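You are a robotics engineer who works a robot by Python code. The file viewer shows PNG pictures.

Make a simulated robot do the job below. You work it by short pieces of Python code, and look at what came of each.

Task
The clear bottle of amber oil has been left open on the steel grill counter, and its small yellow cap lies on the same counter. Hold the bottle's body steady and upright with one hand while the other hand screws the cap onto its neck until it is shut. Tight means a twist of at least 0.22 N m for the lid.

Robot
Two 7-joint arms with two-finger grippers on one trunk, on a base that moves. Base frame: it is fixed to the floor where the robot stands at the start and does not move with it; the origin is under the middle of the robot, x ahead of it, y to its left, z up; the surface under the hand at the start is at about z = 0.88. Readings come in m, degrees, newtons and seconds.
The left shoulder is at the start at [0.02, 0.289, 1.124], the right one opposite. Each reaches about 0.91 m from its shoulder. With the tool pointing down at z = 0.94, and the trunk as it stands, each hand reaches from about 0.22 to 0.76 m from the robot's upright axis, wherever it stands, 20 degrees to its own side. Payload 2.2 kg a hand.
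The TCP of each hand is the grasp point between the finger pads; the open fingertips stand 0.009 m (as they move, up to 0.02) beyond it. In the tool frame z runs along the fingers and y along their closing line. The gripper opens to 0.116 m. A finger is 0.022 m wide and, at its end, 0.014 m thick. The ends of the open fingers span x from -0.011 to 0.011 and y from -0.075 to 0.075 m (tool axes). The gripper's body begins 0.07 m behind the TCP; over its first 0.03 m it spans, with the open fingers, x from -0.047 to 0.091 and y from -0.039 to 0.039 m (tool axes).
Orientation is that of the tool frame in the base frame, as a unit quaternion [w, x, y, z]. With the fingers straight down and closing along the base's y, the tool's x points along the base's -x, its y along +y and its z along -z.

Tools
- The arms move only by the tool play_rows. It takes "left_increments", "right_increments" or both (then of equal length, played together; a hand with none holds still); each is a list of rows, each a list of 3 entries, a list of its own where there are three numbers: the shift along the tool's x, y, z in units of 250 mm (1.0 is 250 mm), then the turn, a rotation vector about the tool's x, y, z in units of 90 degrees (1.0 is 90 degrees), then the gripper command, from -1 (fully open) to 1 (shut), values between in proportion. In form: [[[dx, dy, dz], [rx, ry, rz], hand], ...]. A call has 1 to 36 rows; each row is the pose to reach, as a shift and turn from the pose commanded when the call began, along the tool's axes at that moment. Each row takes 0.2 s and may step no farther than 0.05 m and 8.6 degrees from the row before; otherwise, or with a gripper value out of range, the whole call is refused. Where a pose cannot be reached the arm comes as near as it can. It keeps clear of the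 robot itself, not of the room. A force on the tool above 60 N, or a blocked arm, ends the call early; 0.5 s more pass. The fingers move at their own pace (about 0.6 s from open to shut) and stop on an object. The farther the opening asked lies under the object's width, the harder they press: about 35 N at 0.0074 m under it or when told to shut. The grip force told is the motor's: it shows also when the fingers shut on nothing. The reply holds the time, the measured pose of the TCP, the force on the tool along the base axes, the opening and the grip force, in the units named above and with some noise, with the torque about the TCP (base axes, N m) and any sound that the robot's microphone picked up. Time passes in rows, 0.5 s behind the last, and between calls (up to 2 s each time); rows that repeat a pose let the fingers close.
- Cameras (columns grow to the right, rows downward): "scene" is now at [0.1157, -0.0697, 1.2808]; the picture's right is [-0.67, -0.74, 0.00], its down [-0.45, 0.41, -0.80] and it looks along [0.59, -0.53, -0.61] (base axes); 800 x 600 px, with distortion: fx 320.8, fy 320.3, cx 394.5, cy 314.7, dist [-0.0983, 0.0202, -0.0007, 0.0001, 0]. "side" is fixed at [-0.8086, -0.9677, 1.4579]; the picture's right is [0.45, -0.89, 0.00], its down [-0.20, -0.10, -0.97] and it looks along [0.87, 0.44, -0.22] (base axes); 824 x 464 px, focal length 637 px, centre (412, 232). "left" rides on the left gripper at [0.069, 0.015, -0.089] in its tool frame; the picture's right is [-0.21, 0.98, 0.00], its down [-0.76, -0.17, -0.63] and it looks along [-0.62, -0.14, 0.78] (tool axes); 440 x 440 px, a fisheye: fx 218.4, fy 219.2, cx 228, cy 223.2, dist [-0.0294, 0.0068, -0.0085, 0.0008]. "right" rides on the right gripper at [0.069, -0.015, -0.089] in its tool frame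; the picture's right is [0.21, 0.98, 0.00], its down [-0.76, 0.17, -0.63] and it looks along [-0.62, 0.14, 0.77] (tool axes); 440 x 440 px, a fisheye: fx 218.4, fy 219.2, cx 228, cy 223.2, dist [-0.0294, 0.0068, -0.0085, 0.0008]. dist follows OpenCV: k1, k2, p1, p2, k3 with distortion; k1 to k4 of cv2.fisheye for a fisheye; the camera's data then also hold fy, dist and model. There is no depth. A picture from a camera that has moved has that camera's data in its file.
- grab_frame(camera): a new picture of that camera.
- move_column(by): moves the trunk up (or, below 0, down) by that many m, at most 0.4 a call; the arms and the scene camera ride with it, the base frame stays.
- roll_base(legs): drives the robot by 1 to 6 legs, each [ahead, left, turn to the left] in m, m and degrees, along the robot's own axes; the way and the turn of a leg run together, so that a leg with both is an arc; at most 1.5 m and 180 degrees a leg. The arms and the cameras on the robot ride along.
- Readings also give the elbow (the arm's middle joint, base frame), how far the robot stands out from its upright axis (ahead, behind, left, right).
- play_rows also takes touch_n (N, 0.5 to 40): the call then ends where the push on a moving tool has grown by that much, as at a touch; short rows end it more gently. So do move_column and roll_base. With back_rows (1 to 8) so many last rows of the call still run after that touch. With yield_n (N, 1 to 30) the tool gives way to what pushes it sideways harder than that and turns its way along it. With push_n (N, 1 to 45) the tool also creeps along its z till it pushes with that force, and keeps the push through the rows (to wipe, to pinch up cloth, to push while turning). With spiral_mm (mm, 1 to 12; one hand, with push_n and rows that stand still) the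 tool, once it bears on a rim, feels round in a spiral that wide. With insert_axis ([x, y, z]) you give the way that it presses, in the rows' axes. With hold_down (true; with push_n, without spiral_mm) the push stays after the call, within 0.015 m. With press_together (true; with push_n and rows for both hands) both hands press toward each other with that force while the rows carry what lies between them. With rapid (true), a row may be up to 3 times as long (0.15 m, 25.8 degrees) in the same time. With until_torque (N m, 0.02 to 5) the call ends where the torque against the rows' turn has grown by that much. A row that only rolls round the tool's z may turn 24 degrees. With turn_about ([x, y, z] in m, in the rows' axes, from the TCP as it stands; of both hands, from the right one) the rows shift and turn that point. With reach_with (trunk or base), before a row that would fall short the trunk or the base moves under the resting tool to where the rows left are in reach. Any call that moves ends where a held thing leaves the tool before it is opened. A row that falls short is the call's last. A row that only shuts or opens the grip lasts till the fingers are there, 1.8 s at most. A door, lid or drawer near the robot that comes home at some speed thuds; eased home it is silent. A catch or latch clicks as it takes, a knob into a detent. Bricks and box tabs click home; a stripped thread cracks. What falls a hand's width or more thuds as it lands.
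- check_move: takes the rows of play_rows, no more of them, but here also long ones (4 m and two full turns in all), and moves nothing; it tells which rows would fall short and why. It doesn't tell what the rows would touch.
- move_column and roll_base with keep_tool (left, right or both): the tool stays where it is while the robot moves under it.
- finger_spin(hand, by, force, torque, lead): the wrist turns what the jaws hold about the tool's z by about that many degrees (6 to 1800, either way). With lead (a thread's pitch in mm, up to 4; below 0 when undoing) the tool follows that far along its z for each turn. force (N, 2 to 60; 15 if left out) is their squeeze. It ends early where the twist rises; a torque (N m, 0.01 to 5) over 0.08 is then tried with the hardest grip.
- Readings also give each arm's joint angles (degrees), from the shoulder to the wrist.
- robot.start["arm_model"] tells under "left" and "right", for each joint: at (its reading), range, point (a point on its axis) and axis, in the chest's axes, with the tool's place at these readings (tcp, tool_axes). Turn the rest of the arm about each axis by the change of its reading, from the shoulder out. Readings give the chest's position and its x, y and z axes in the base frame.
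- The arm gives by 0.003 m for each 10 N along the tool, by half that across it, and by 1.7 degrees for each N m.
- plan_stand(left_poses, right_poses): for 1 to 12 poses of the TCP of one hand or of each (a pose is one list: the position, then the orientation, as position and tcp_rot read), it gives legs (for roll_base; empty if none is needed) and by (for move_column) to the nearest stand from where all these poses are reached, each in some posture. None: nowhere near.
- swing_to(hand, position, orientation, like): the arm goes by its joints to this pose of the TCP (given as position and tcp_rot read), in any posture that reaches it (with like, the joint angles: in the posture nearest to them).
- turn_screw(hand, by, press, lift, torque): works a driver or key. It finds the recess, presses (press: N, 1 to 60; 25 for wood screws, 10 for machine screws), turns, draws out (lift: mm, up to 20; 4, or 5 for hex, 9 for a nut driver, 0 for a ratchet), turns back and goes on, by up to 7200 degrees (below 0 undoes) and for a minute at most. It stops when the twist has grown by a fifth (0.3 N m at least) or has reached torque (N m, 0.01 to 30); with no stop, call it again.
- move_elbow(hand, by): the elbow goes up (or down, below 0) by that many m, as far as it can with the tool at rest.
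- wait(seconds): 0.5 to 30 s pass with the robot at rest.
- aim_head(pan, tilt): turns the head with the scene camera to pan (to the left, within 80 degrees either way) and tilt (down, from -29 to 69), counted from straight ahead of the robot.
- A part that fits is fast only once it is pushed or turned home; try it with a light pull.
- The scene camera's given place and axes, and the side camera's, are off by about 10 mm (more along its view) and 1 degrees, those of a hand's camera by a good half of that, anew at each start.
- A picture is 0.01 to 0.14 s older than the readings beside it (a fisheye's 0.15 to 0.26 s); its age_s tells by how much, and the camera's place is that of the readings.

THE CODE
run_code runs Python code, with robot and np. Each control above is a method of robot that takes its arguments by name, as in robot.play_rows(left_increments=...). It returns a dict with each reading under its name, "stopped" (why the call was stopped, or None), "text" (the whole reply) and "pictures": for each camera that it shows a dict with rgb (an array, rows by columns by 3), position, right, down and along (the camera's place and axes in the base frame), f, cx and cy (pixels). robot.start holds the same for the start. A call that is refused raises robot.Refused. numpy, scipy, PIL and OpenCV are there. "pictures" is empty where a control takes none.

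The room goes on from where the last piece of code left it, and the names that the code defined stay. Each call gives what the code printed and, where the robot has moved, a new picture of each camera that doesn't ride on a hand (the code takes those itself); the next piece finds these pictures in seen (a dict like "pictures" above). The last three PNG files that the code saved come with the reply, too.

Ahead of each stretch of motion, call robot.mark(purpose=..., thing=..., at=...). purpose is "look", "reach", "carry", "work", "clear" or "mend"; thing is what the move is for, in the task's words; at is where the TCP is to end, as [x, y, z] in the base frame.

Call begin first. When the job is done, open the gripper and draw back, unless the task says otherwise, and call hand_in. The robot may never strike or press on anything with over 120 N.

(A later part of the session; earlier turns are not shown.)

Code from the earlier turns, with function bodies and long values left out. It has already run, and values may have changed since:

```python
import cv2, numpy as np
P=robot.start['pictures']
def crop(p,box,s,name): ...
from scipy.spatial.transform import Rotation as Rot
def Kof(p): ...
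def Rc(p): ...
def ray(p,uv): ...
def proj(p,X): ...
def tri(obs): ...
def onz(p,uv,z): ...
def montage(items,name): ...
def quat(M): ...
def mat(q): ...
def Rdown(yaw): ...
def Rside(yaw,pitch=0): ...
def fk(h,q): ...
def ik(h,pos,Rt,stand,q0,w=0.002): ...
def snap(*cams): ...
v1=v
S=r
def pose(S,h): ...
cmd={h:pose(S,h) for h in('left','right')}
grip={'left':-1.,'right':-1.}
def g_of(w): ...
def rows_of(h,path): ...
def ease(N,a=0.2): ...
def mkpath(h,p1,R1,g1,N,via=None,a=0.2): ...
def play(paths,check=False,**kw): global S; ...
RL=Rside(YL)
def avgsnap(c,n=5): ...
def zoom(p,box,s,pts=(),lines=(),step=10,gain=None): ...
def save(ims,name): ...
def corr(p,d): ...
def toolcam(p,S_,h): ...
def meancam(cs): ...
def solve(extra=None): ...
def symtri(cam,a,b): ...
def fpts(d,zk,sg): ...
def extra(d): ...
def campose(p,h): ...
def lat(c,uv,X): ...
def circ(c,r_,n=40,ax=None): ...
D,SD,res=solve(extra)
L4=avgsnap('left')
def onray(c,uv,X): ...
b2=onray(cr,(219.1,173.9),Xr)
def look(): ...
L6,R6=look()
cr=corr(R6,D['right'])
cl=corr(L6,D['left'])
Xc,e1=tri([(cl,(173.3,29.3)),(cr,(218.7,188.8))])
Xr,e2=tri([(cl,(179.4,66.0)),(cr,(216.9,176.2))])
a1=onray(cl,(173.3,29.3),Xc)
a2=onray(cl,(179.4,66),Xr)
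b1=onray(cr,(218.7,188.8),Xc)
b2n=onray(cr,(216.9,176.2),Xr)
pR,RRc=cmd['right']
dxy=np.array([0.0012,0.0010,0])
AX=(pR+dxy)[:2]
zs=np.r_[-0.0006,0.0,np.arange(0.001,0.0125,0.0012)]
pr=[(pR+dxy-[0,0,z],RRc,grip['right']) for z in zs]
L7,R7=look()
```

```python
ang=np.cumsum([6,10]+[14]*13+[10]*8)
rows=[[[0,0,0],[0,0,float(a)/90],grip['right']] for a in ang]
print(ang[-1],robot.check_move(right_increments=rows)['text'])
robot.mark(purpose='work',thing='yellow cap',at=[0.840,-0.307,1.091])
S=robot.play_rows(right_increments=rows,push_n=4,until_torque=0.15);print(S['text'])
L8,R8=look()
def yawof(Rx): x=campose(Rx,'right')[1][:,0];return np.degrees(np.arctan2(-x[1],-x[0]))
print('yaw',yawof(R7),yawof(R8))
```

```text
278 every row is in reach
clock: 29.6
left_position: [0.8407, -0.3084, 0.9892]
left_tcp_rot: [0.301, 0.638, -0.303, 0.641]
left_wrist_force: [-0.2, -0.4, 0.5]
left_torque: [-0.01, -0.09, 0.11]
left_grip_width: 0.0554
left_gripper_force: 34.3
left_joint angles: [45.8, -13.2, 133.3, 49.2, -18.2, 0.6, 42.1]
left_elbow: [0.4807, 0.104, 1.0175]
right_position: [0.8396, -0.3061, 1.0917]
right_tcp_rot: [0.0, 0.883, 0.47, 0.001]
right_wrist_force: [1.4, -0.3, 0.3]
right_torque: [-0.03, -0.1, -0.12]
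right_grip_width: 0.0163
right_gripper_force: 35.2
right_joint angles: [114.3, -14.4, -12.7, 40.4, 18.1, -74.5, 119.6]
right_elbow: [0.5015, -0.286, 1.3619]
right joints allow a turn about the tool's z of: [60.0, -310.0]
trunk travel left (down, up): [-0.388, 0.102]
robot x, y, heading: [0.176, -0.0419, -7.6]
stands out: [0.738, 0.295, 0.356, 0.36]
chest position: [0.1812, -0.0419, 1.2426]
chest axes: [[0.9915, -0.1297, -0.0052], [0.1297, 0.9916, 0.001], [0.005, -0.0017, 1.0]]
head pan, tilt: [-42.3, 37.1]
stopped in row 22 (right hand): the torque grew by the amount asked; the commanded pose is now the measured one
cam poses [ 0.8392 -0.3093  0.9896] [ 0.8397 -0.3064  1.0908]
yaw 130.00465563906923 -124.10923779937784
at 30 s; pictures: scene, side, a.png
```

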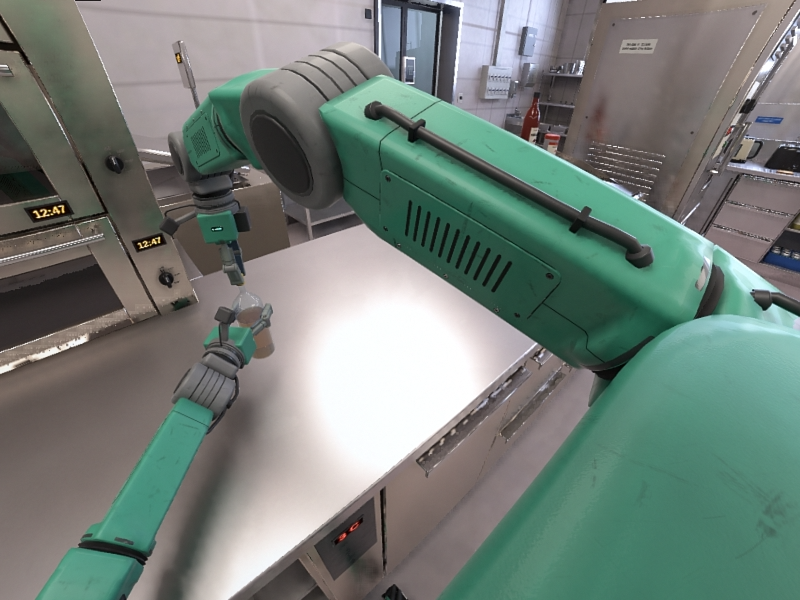

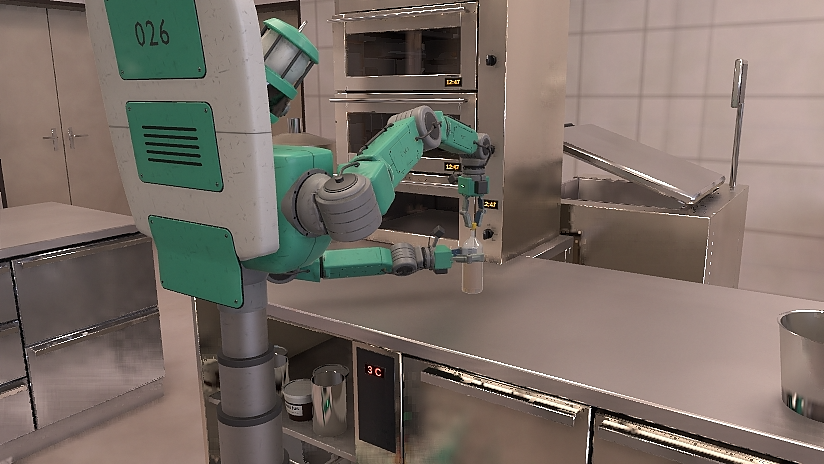

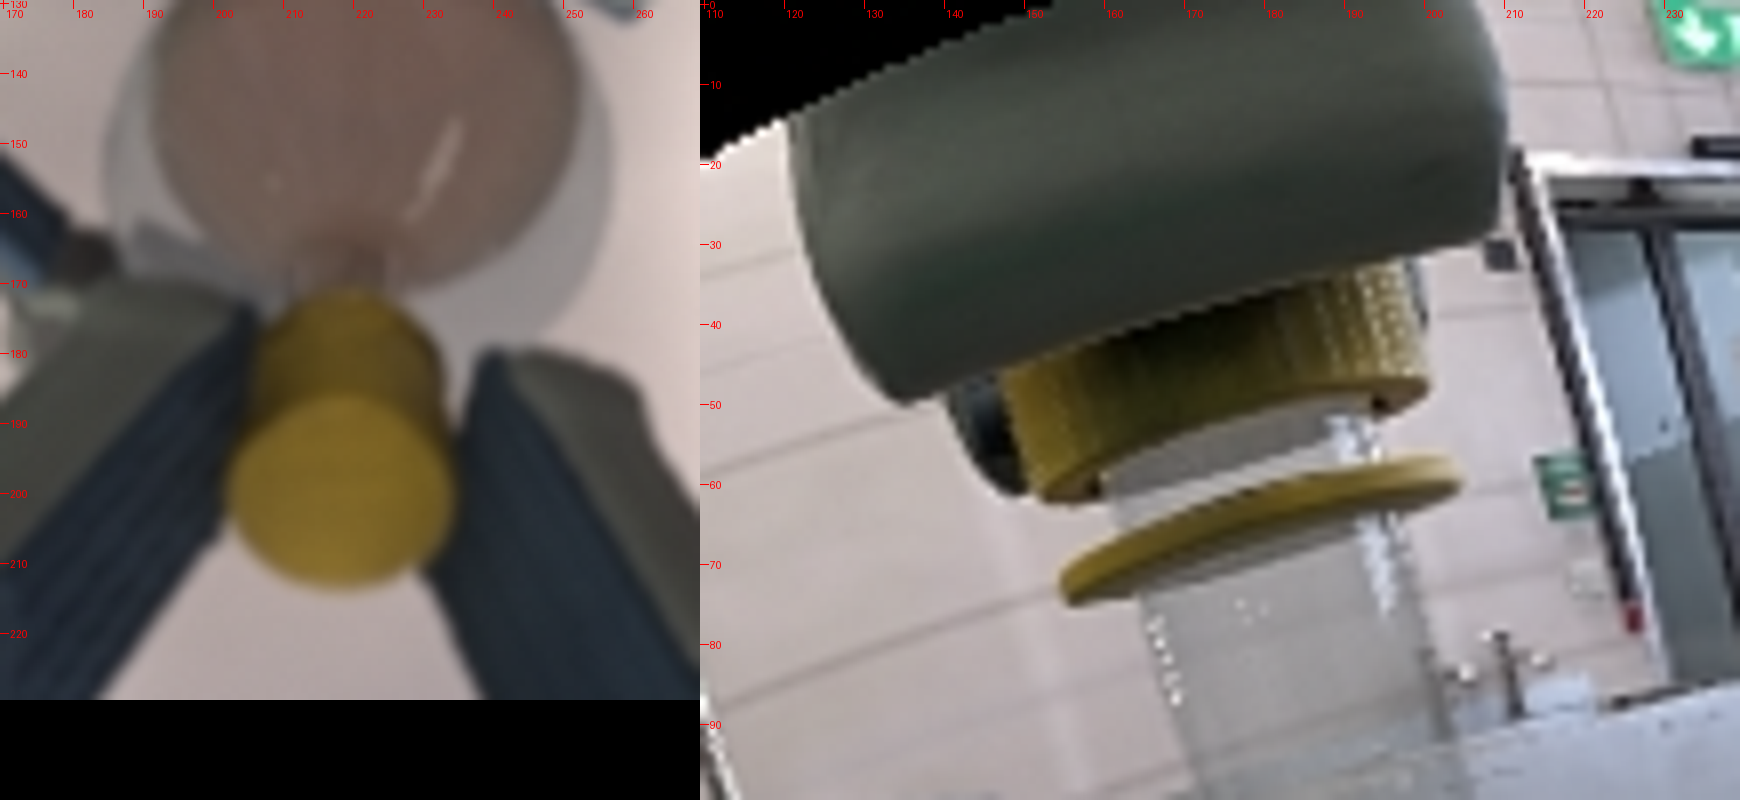

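```python
ang=np.arange(1,19)*3.0
rows=[[[0,0,0.004*a/360/0.25],[0,0,float(a)/90],grip['right']] for a in ang]
print(robot.check_move(right_increments=rows)['text'])
robot.mark(purpose='work',thing='yellow cap',at=[0.840,-0.3064,1.0905])
S=robot.play_rows(right_increments=rows,until_torque=0.19);print(S['text'])
L9,R9=look();print('yaw',yawof(R8),yawof(R9))
```

```text
every row is in reach
clock: 30.8
left_position: [0.8411, -0.3087, 0.9893]
left_tcp_rot: [0.303, 0.638, -0.305, 0.639]
left_wrist_force: [1.1, -0.8, 1.0]
left_torque: [0.04, -0.04, 0.08]
left_grip_width: 0.0554
left_gripper_force: 34.1
left_joint angles: [46.4, -12.8, 132.1, 49.0, -17.4, 0.5, 42.8]
left_elbow: [0.4819, 0.1042, 1.018]
right_position: [0.8406, -0.3066, 1.0915]
right_tcp_rot: [0.0, 0.906, 0.423, 0.001]
right_wrist_force: [0.7, 0.4, -0.7]
right_torque: [0.03, -0.04, -0.06]
right_grip_width: 0.0163
right_gripper_force: 35.3
right_joint angles: [113.7, -14.5, -13.6, 39.4, 18.9, -75.3, 125.3]
right_elbow: [0.5024, -0.2912, 1.3598]
right joints allow a turn about the tool's z of: [50.0, -310.0]
trunk travel left (down, up): [-0.388, 0.102]
robot x, y, heading: [0.176, -0.0419, -7.6]
stands out: [0.74, 0.295, 0.356, 0.36]
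chest position: [0.1813, -0.0419, 1.2426]
chest axes: [[0.9915, -0.1297, -0.0052], [0.1297, 0.9915, 0.0009], [0.0051, -0.0016, 1.0]]
head pan, tilt: [-42.3, 37.1]
stopped in row 3 (right hand): the torque grew by the amount asked; the commanded pose is now the measured one
cam poses [ 0.8395 -0.3087  0.9895] [ 0.8416 -0.3068  1.0913]
yaw -124.10923779937784 -129.88312627910915
at 31 s; pictures: scene, side, a.png
```

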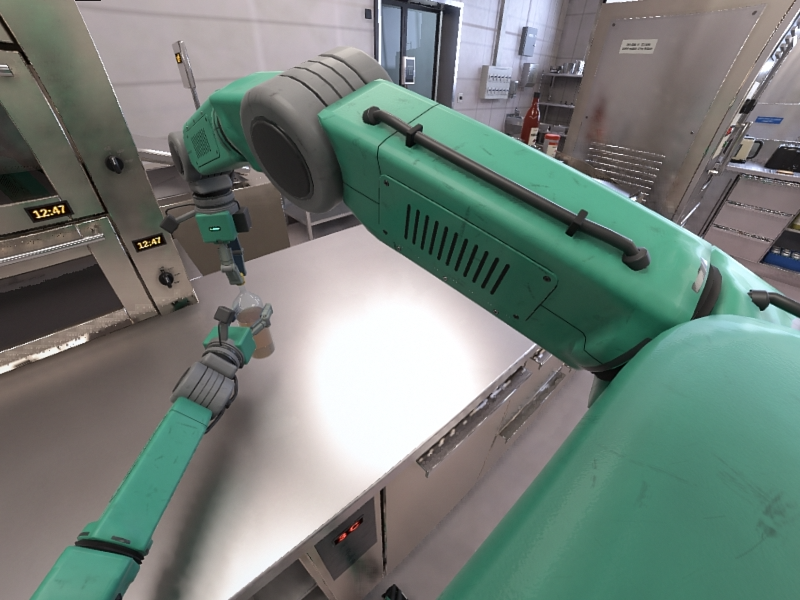

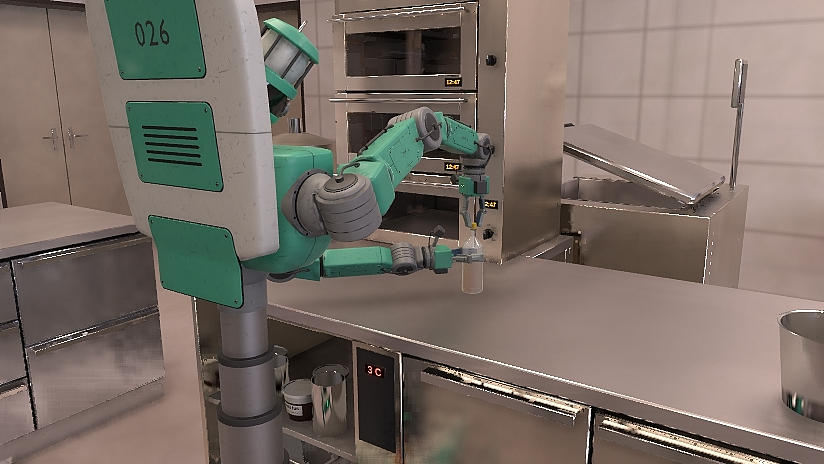

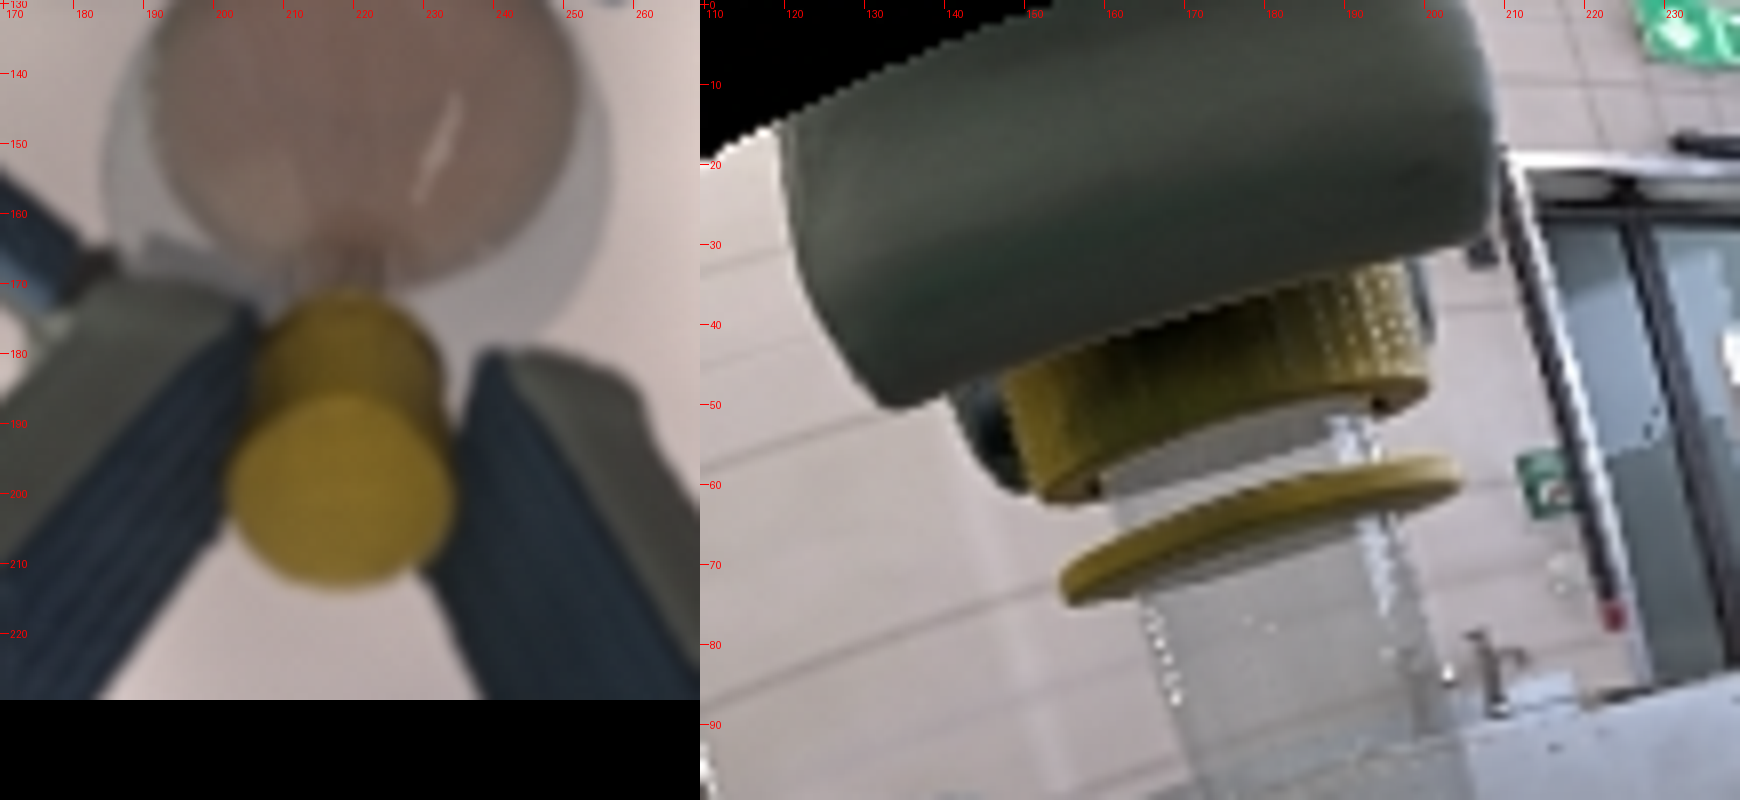

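```python
ang=np.arange(1,21)*1.5
rows=[[[0,0,0.004*a/360/0.25],[0,0,float(a)/90],grip['right']] for a in ang]
robot.mark(purpose='work',thing='yellow cap',at=[0.841,-0.3066,1.091])
S=robot.play_rows(right_increments=rows,until_torque=0.27);print(S['text'])
L10,R10=look();print('yaw',yawof(R9),yawof(R10))
save([zoom(x,(140,25,210,80),8,gain=(1,60)) for x in(L8,L9,L10)],'b.png')
```

```text
clock: 35.0
left_position: [0.8408, -0.3086, 0.9892]
left_tcp_rot: [0.307, 0.636, -0.309, 0.638]
left_wrist_force: [0.9, -0.4, 2.5]
left_torque: [0.02, 0.02, 0.05]
left_grip_width: 0.0554
left_gripper_force: 34.3
left_joint angles: [46.8, -12.4, 131.3, 48.8, -16.9, -0.1, 43.4]
left_elbow: [0.4875, 0.1081, 1.0177]
right_position: [0.8406, -0.3064, 1.0914]
right_tcp_rot: [-0.001, 0.952, 0.305, 0.0]
right_wrist_force: [-0.3, -0.4, 0.0]
right_torque: [0.02, -0.02, -0.07]
right_grip_width: 0.016
right_gripper_force: 34.6
right_joint angles: [113.5, -15.1, -15.6, 39.3, 21.0, -75.7, 139.2]
right_elbow: [0.5037, -0.2869, 1.3576]
right joints allow a turn about the tool's z of: [40.0, -330.0]
trunk travel left (down, up): [-0.388, 0.102]
robot x, y, heading: [0.176, -0.0419, -7.6]
stands out: [0.758, 0.295, 0.356, 0.36]
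chest position: [0.1812, -0.0419, 1.2426]
chest axes: [[0.9915, -0.1297, -0.0052], [0.1297, 0.9915, 0.0009], [0.005, -0.0016, 1.0]]
head pan, tilt: [-42.3, 37.1]
stopped in row 11 (right hand): the torque grew by the amount asked; the commanded pose is now the measured one
cam poses [ 0.8407 -0.3097  0.988 ] [ 0.8411 -0.3055  1.0915]
yaw -129.88312627910915 -144.49416230945462
at 35 s; pictures: scene, side, a.png, b.png
```

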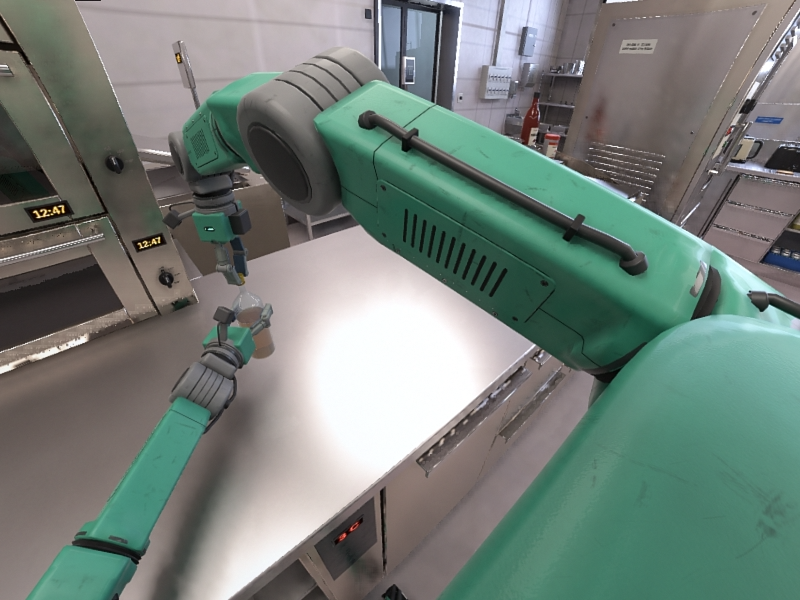

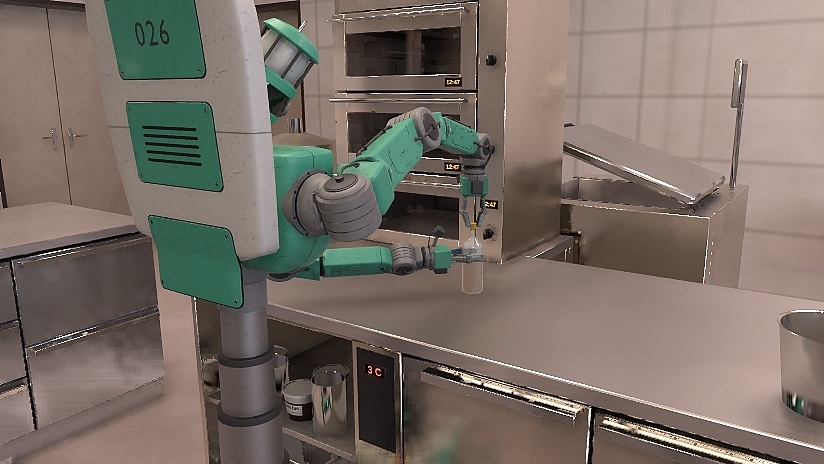

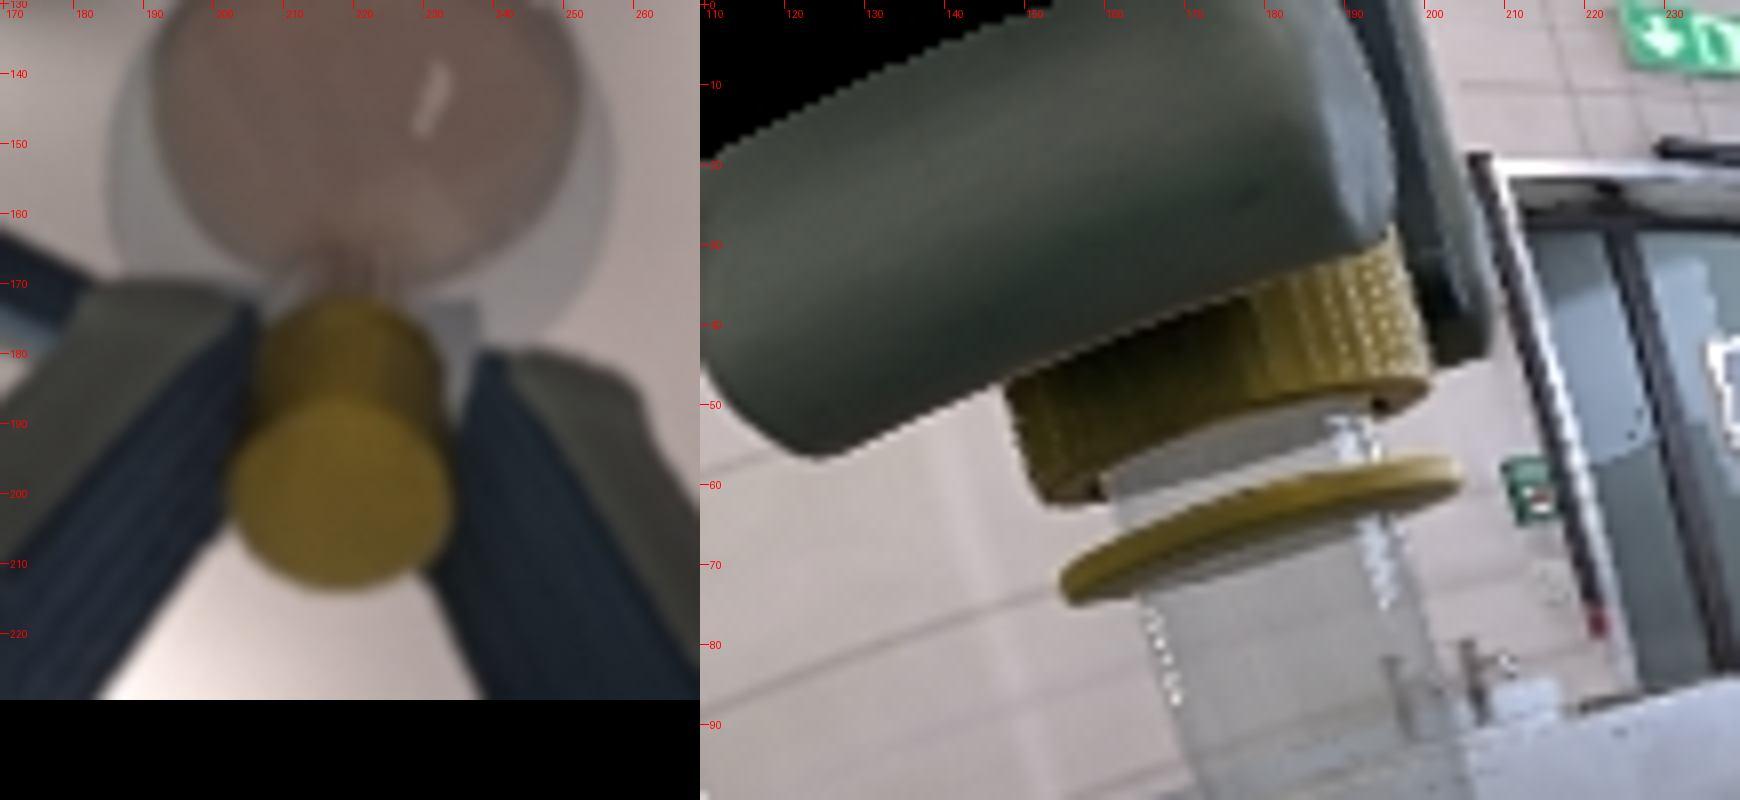

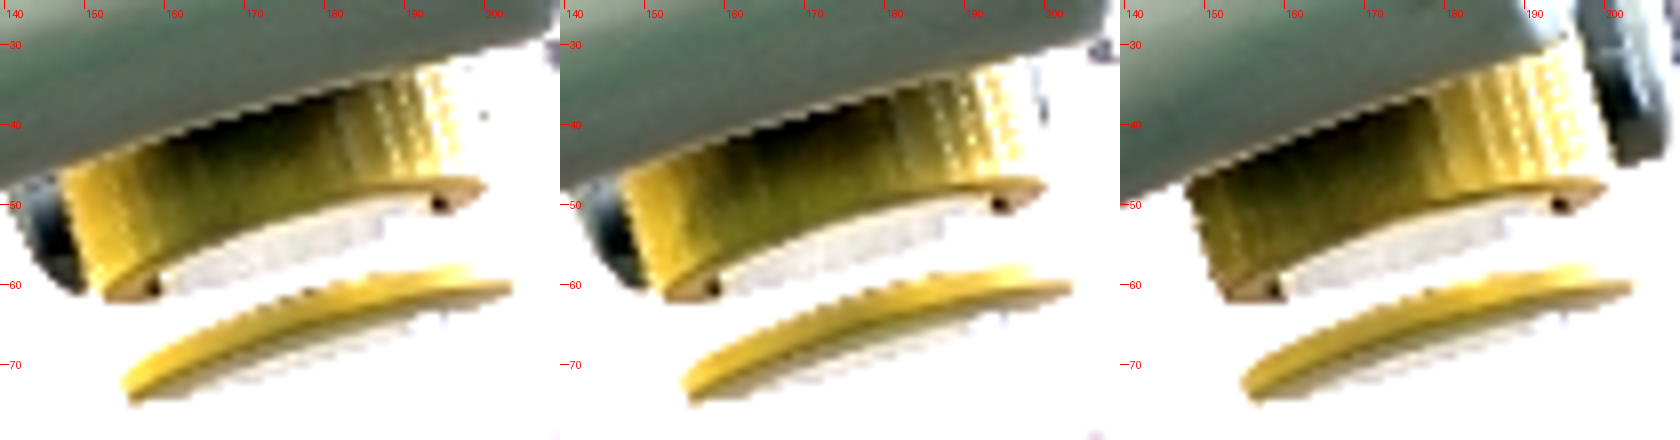

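```python
cmd['right']=campose(R10,'right');pR,RRc=cmd['right']
end=pR+[-0.13,-0.13,0.10];grip['right']=g_of(0.05)
pr=[(pR,RRc,g_of(0.05))]+mkpath('right',end,RRc,-1,10,via=[pR+[0,0,0.05],pR+[-0.01,-0.01,0.09]],a=0.3)
print(play({'right':pr},check=True)['text'])
robot.mark(purpose='clear',thing='yellow cap',at=end.tolist())
play({'right':pr});print(S['text'])
L11=avgsnap('left',4)
save([zoom(L4,(130,0,230,90),8),zoom(L11,(130,0,230,90),8)],'a.png')
```

```text
every row is in reach
clock: 39.1
left_position: [0.8407, -0.3086, 0.9892]
left_tcp_rot: [0.307, 0.635, -0.308, 0.638]
left_wrist_force: [0.1, -1.3, 0.5]
left_torque: [-0.08, -0.07, -0.02]
left_grip_width: 0.0554
left_gripper_force: 34.1
left_joint angles: [46.7, -12.4, 131.5, 48.7, -16.9, -0.4, 43.3]
left_elbow: [0.4875, 0.1081, 1.0177]
right_position: [0.7099, -0.4368, 1.1919]
right_tcp_rot: [-0.001, 0.951, 0.31, 0.001]
right_wrist_force: [-1.0, -0.2, -0.3]
right_torque: [0.0, 0.0, -0.02]
right_grip_width: 0.1127
right_gripper_force: 0.1
right_joint angles: [141.9, -8.7, -17.0, 79.1, 18.9, -66.3, 120.1]
right_elbow: [0.4058, -0.3153, 1.5108]
right joints allow a turn about the tool's z of: [60.0, -340.0]
trunk travel left (down, up): [-0.388, 0.102]
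robot x, y, heading: [0.176, -0.0419, -7.6]
stands out: [0.738, 0.295, 0.355, 0.386]
chest position: [0.1806, -0.0428, 1.2426]
chest axes: [[0.9915, -0.1298, -0.0048], [0.1298, 0.9915, 0.0017], [0.0045, -0.0023, 1.0]]
head pan, tilt: [-42.3, 37.1]
at 39 s; pictures: scene, side, a.png
```

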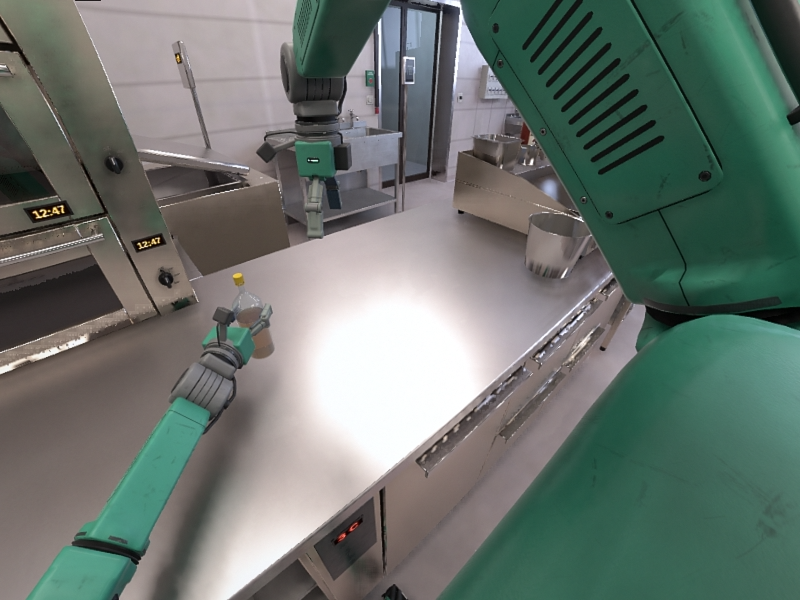

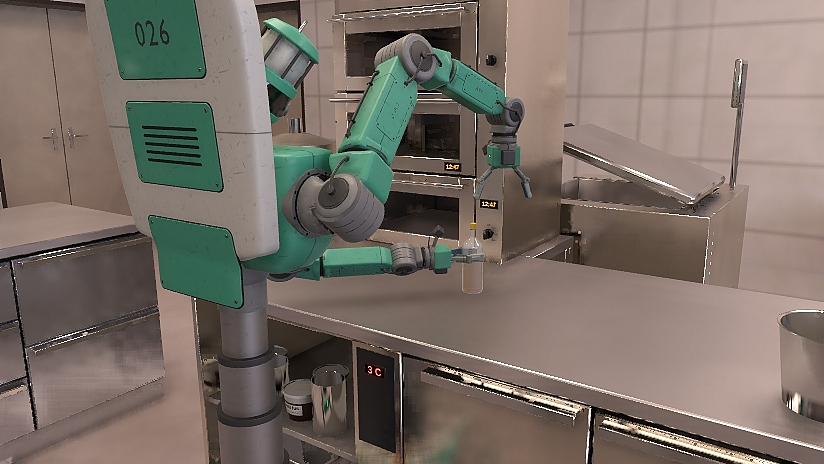

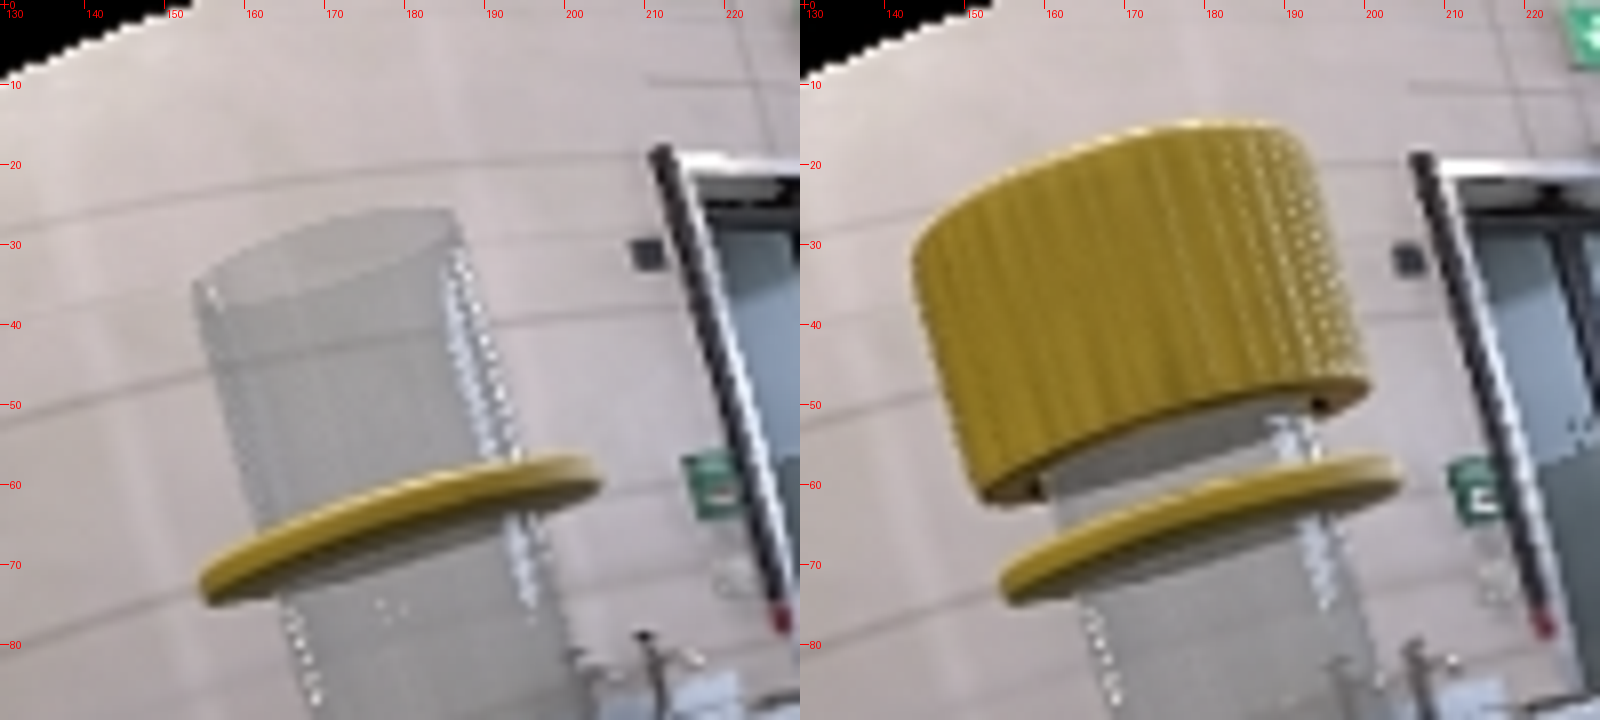

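```python
cmd['left']=campose(L11,'left');pL,RLc=cmd['left']
end=pL-RLc[:,2]*0.16+[0,0,0.10];grip['left']=g_of(0.10)
pl=[(pL,RLc,g_of(0.066)),(pL,RLc,g_of(0.10))]+mkpath('left',end,RLc,-1,10,via=[pL-RLc[:,2]*0.09+[0,0,0.025]],a=0.3)
ck=play({'left':pl},check=True);print(ck['text'])
if 'every row' in ck['text']:
    robot.mark(purpose='clear',thing='bottle of oil',at=end.tolist())
    play({'left':pl});print(S['text'])
    L12=avgsnap('left',3);SI12=avgsnap('side',3);SC12=avgsnap('scene',3)
    save([zoom(P['side'],(450,210,500,305),8),zoom(SI12,(450,210,500,305),8),zoom(v1['scene'],(225,268,285,363),8),zoom(SC12,(225,268,285,363),8)],'a.png')
    montage([(L12,(0,0,440,440),2)],'b.png')
```

```text
every row is in reach
clock: 43.1
left_position: [0.7414, -0.1833, 1.0873]
left_tcp_rot: [0.307, 0.635, -0.31, 0.638]
left_wrist_force: [-0.7, 0.4, -0.1]
left_torque: [-0.04, 0.01, 0.0]
left_grip_width: 0.113
left_gripper_force: 0.0
left_joint angles: [43.6, 16.2, 121.1, 103.3, -3.5, 29.5, 46.7]
left_elbow: [0.4982, 0.2841, 0.9955]
right_position: [0.7098, -0.4365, 1.1917]
right_tcp_rot: [-0.001, 0.951, 0.311, 0.001]
right_wrist_force: [0.0, -0.2, -0.9]
right_torque: [-0.01, 0.0, 0.01]
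right_grip_width: 0.1127
right_gripper_force: 0.0
right_joint angles: [141.8, -8.5, -17.1, 79.1, 18.9, -66.2, 120.0]
right_elbow: [0.4088, -0.3164, 1.5085]
left joints allow a turn about the tool's z of: [320.0, -180.0]
trunk travel left (down, up): [-0.388, 0.102]
robot x, y, heading: [0.176, -0.0419, -7.6]
stands out: [0.645, 0.295, 0.435, 0.385]
chest position: [0.1802, -0.04, 1.2431]
chest axes: [[0.9915, -0.1297, -0.0045], [0.1297, 0.9916, 0.0005], [0.0043, -0.0011, 1.0]]
head pan, tilt: [-42.3, 37.1]
at 43 s; pictures: scene, side, a.png, b.png
```

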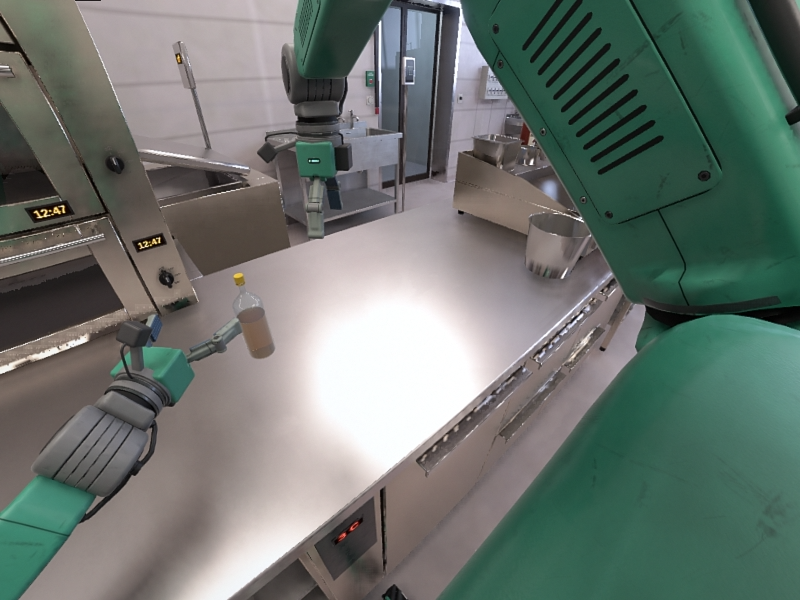

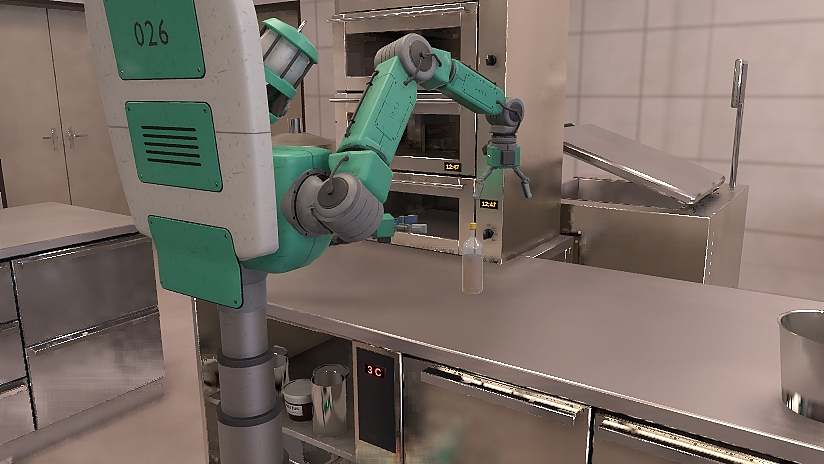

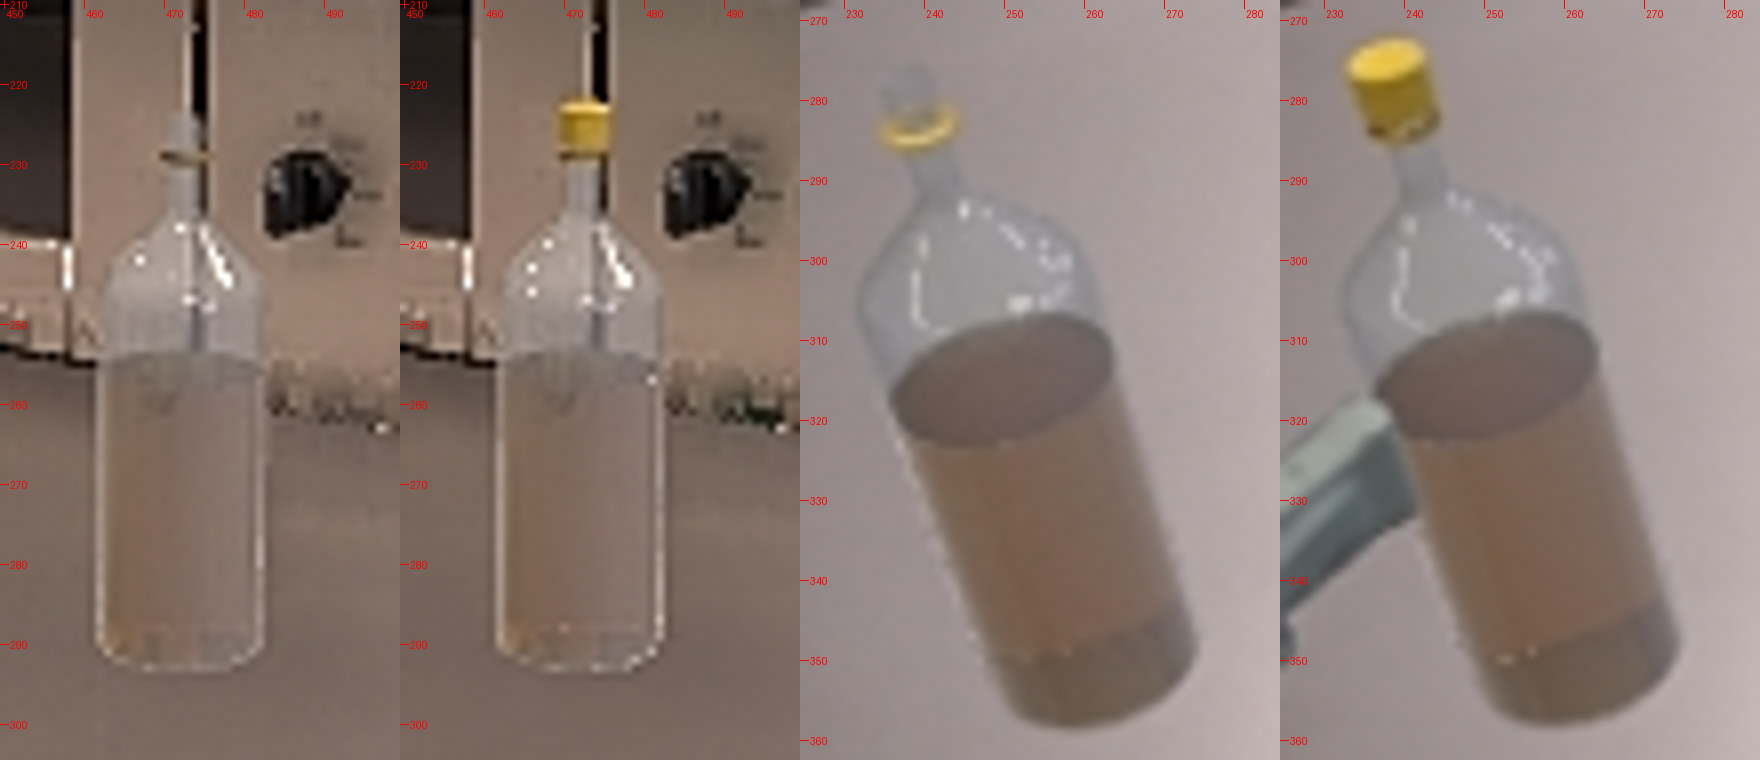

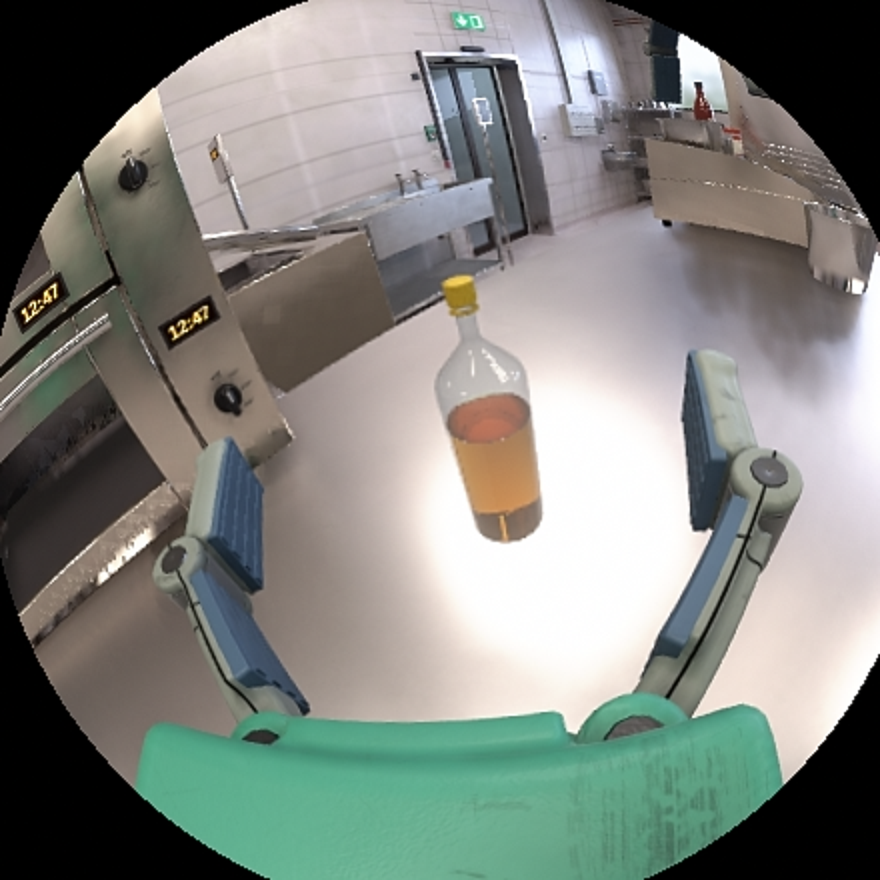

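Request:
hand_in()

```text
Handed in.
```

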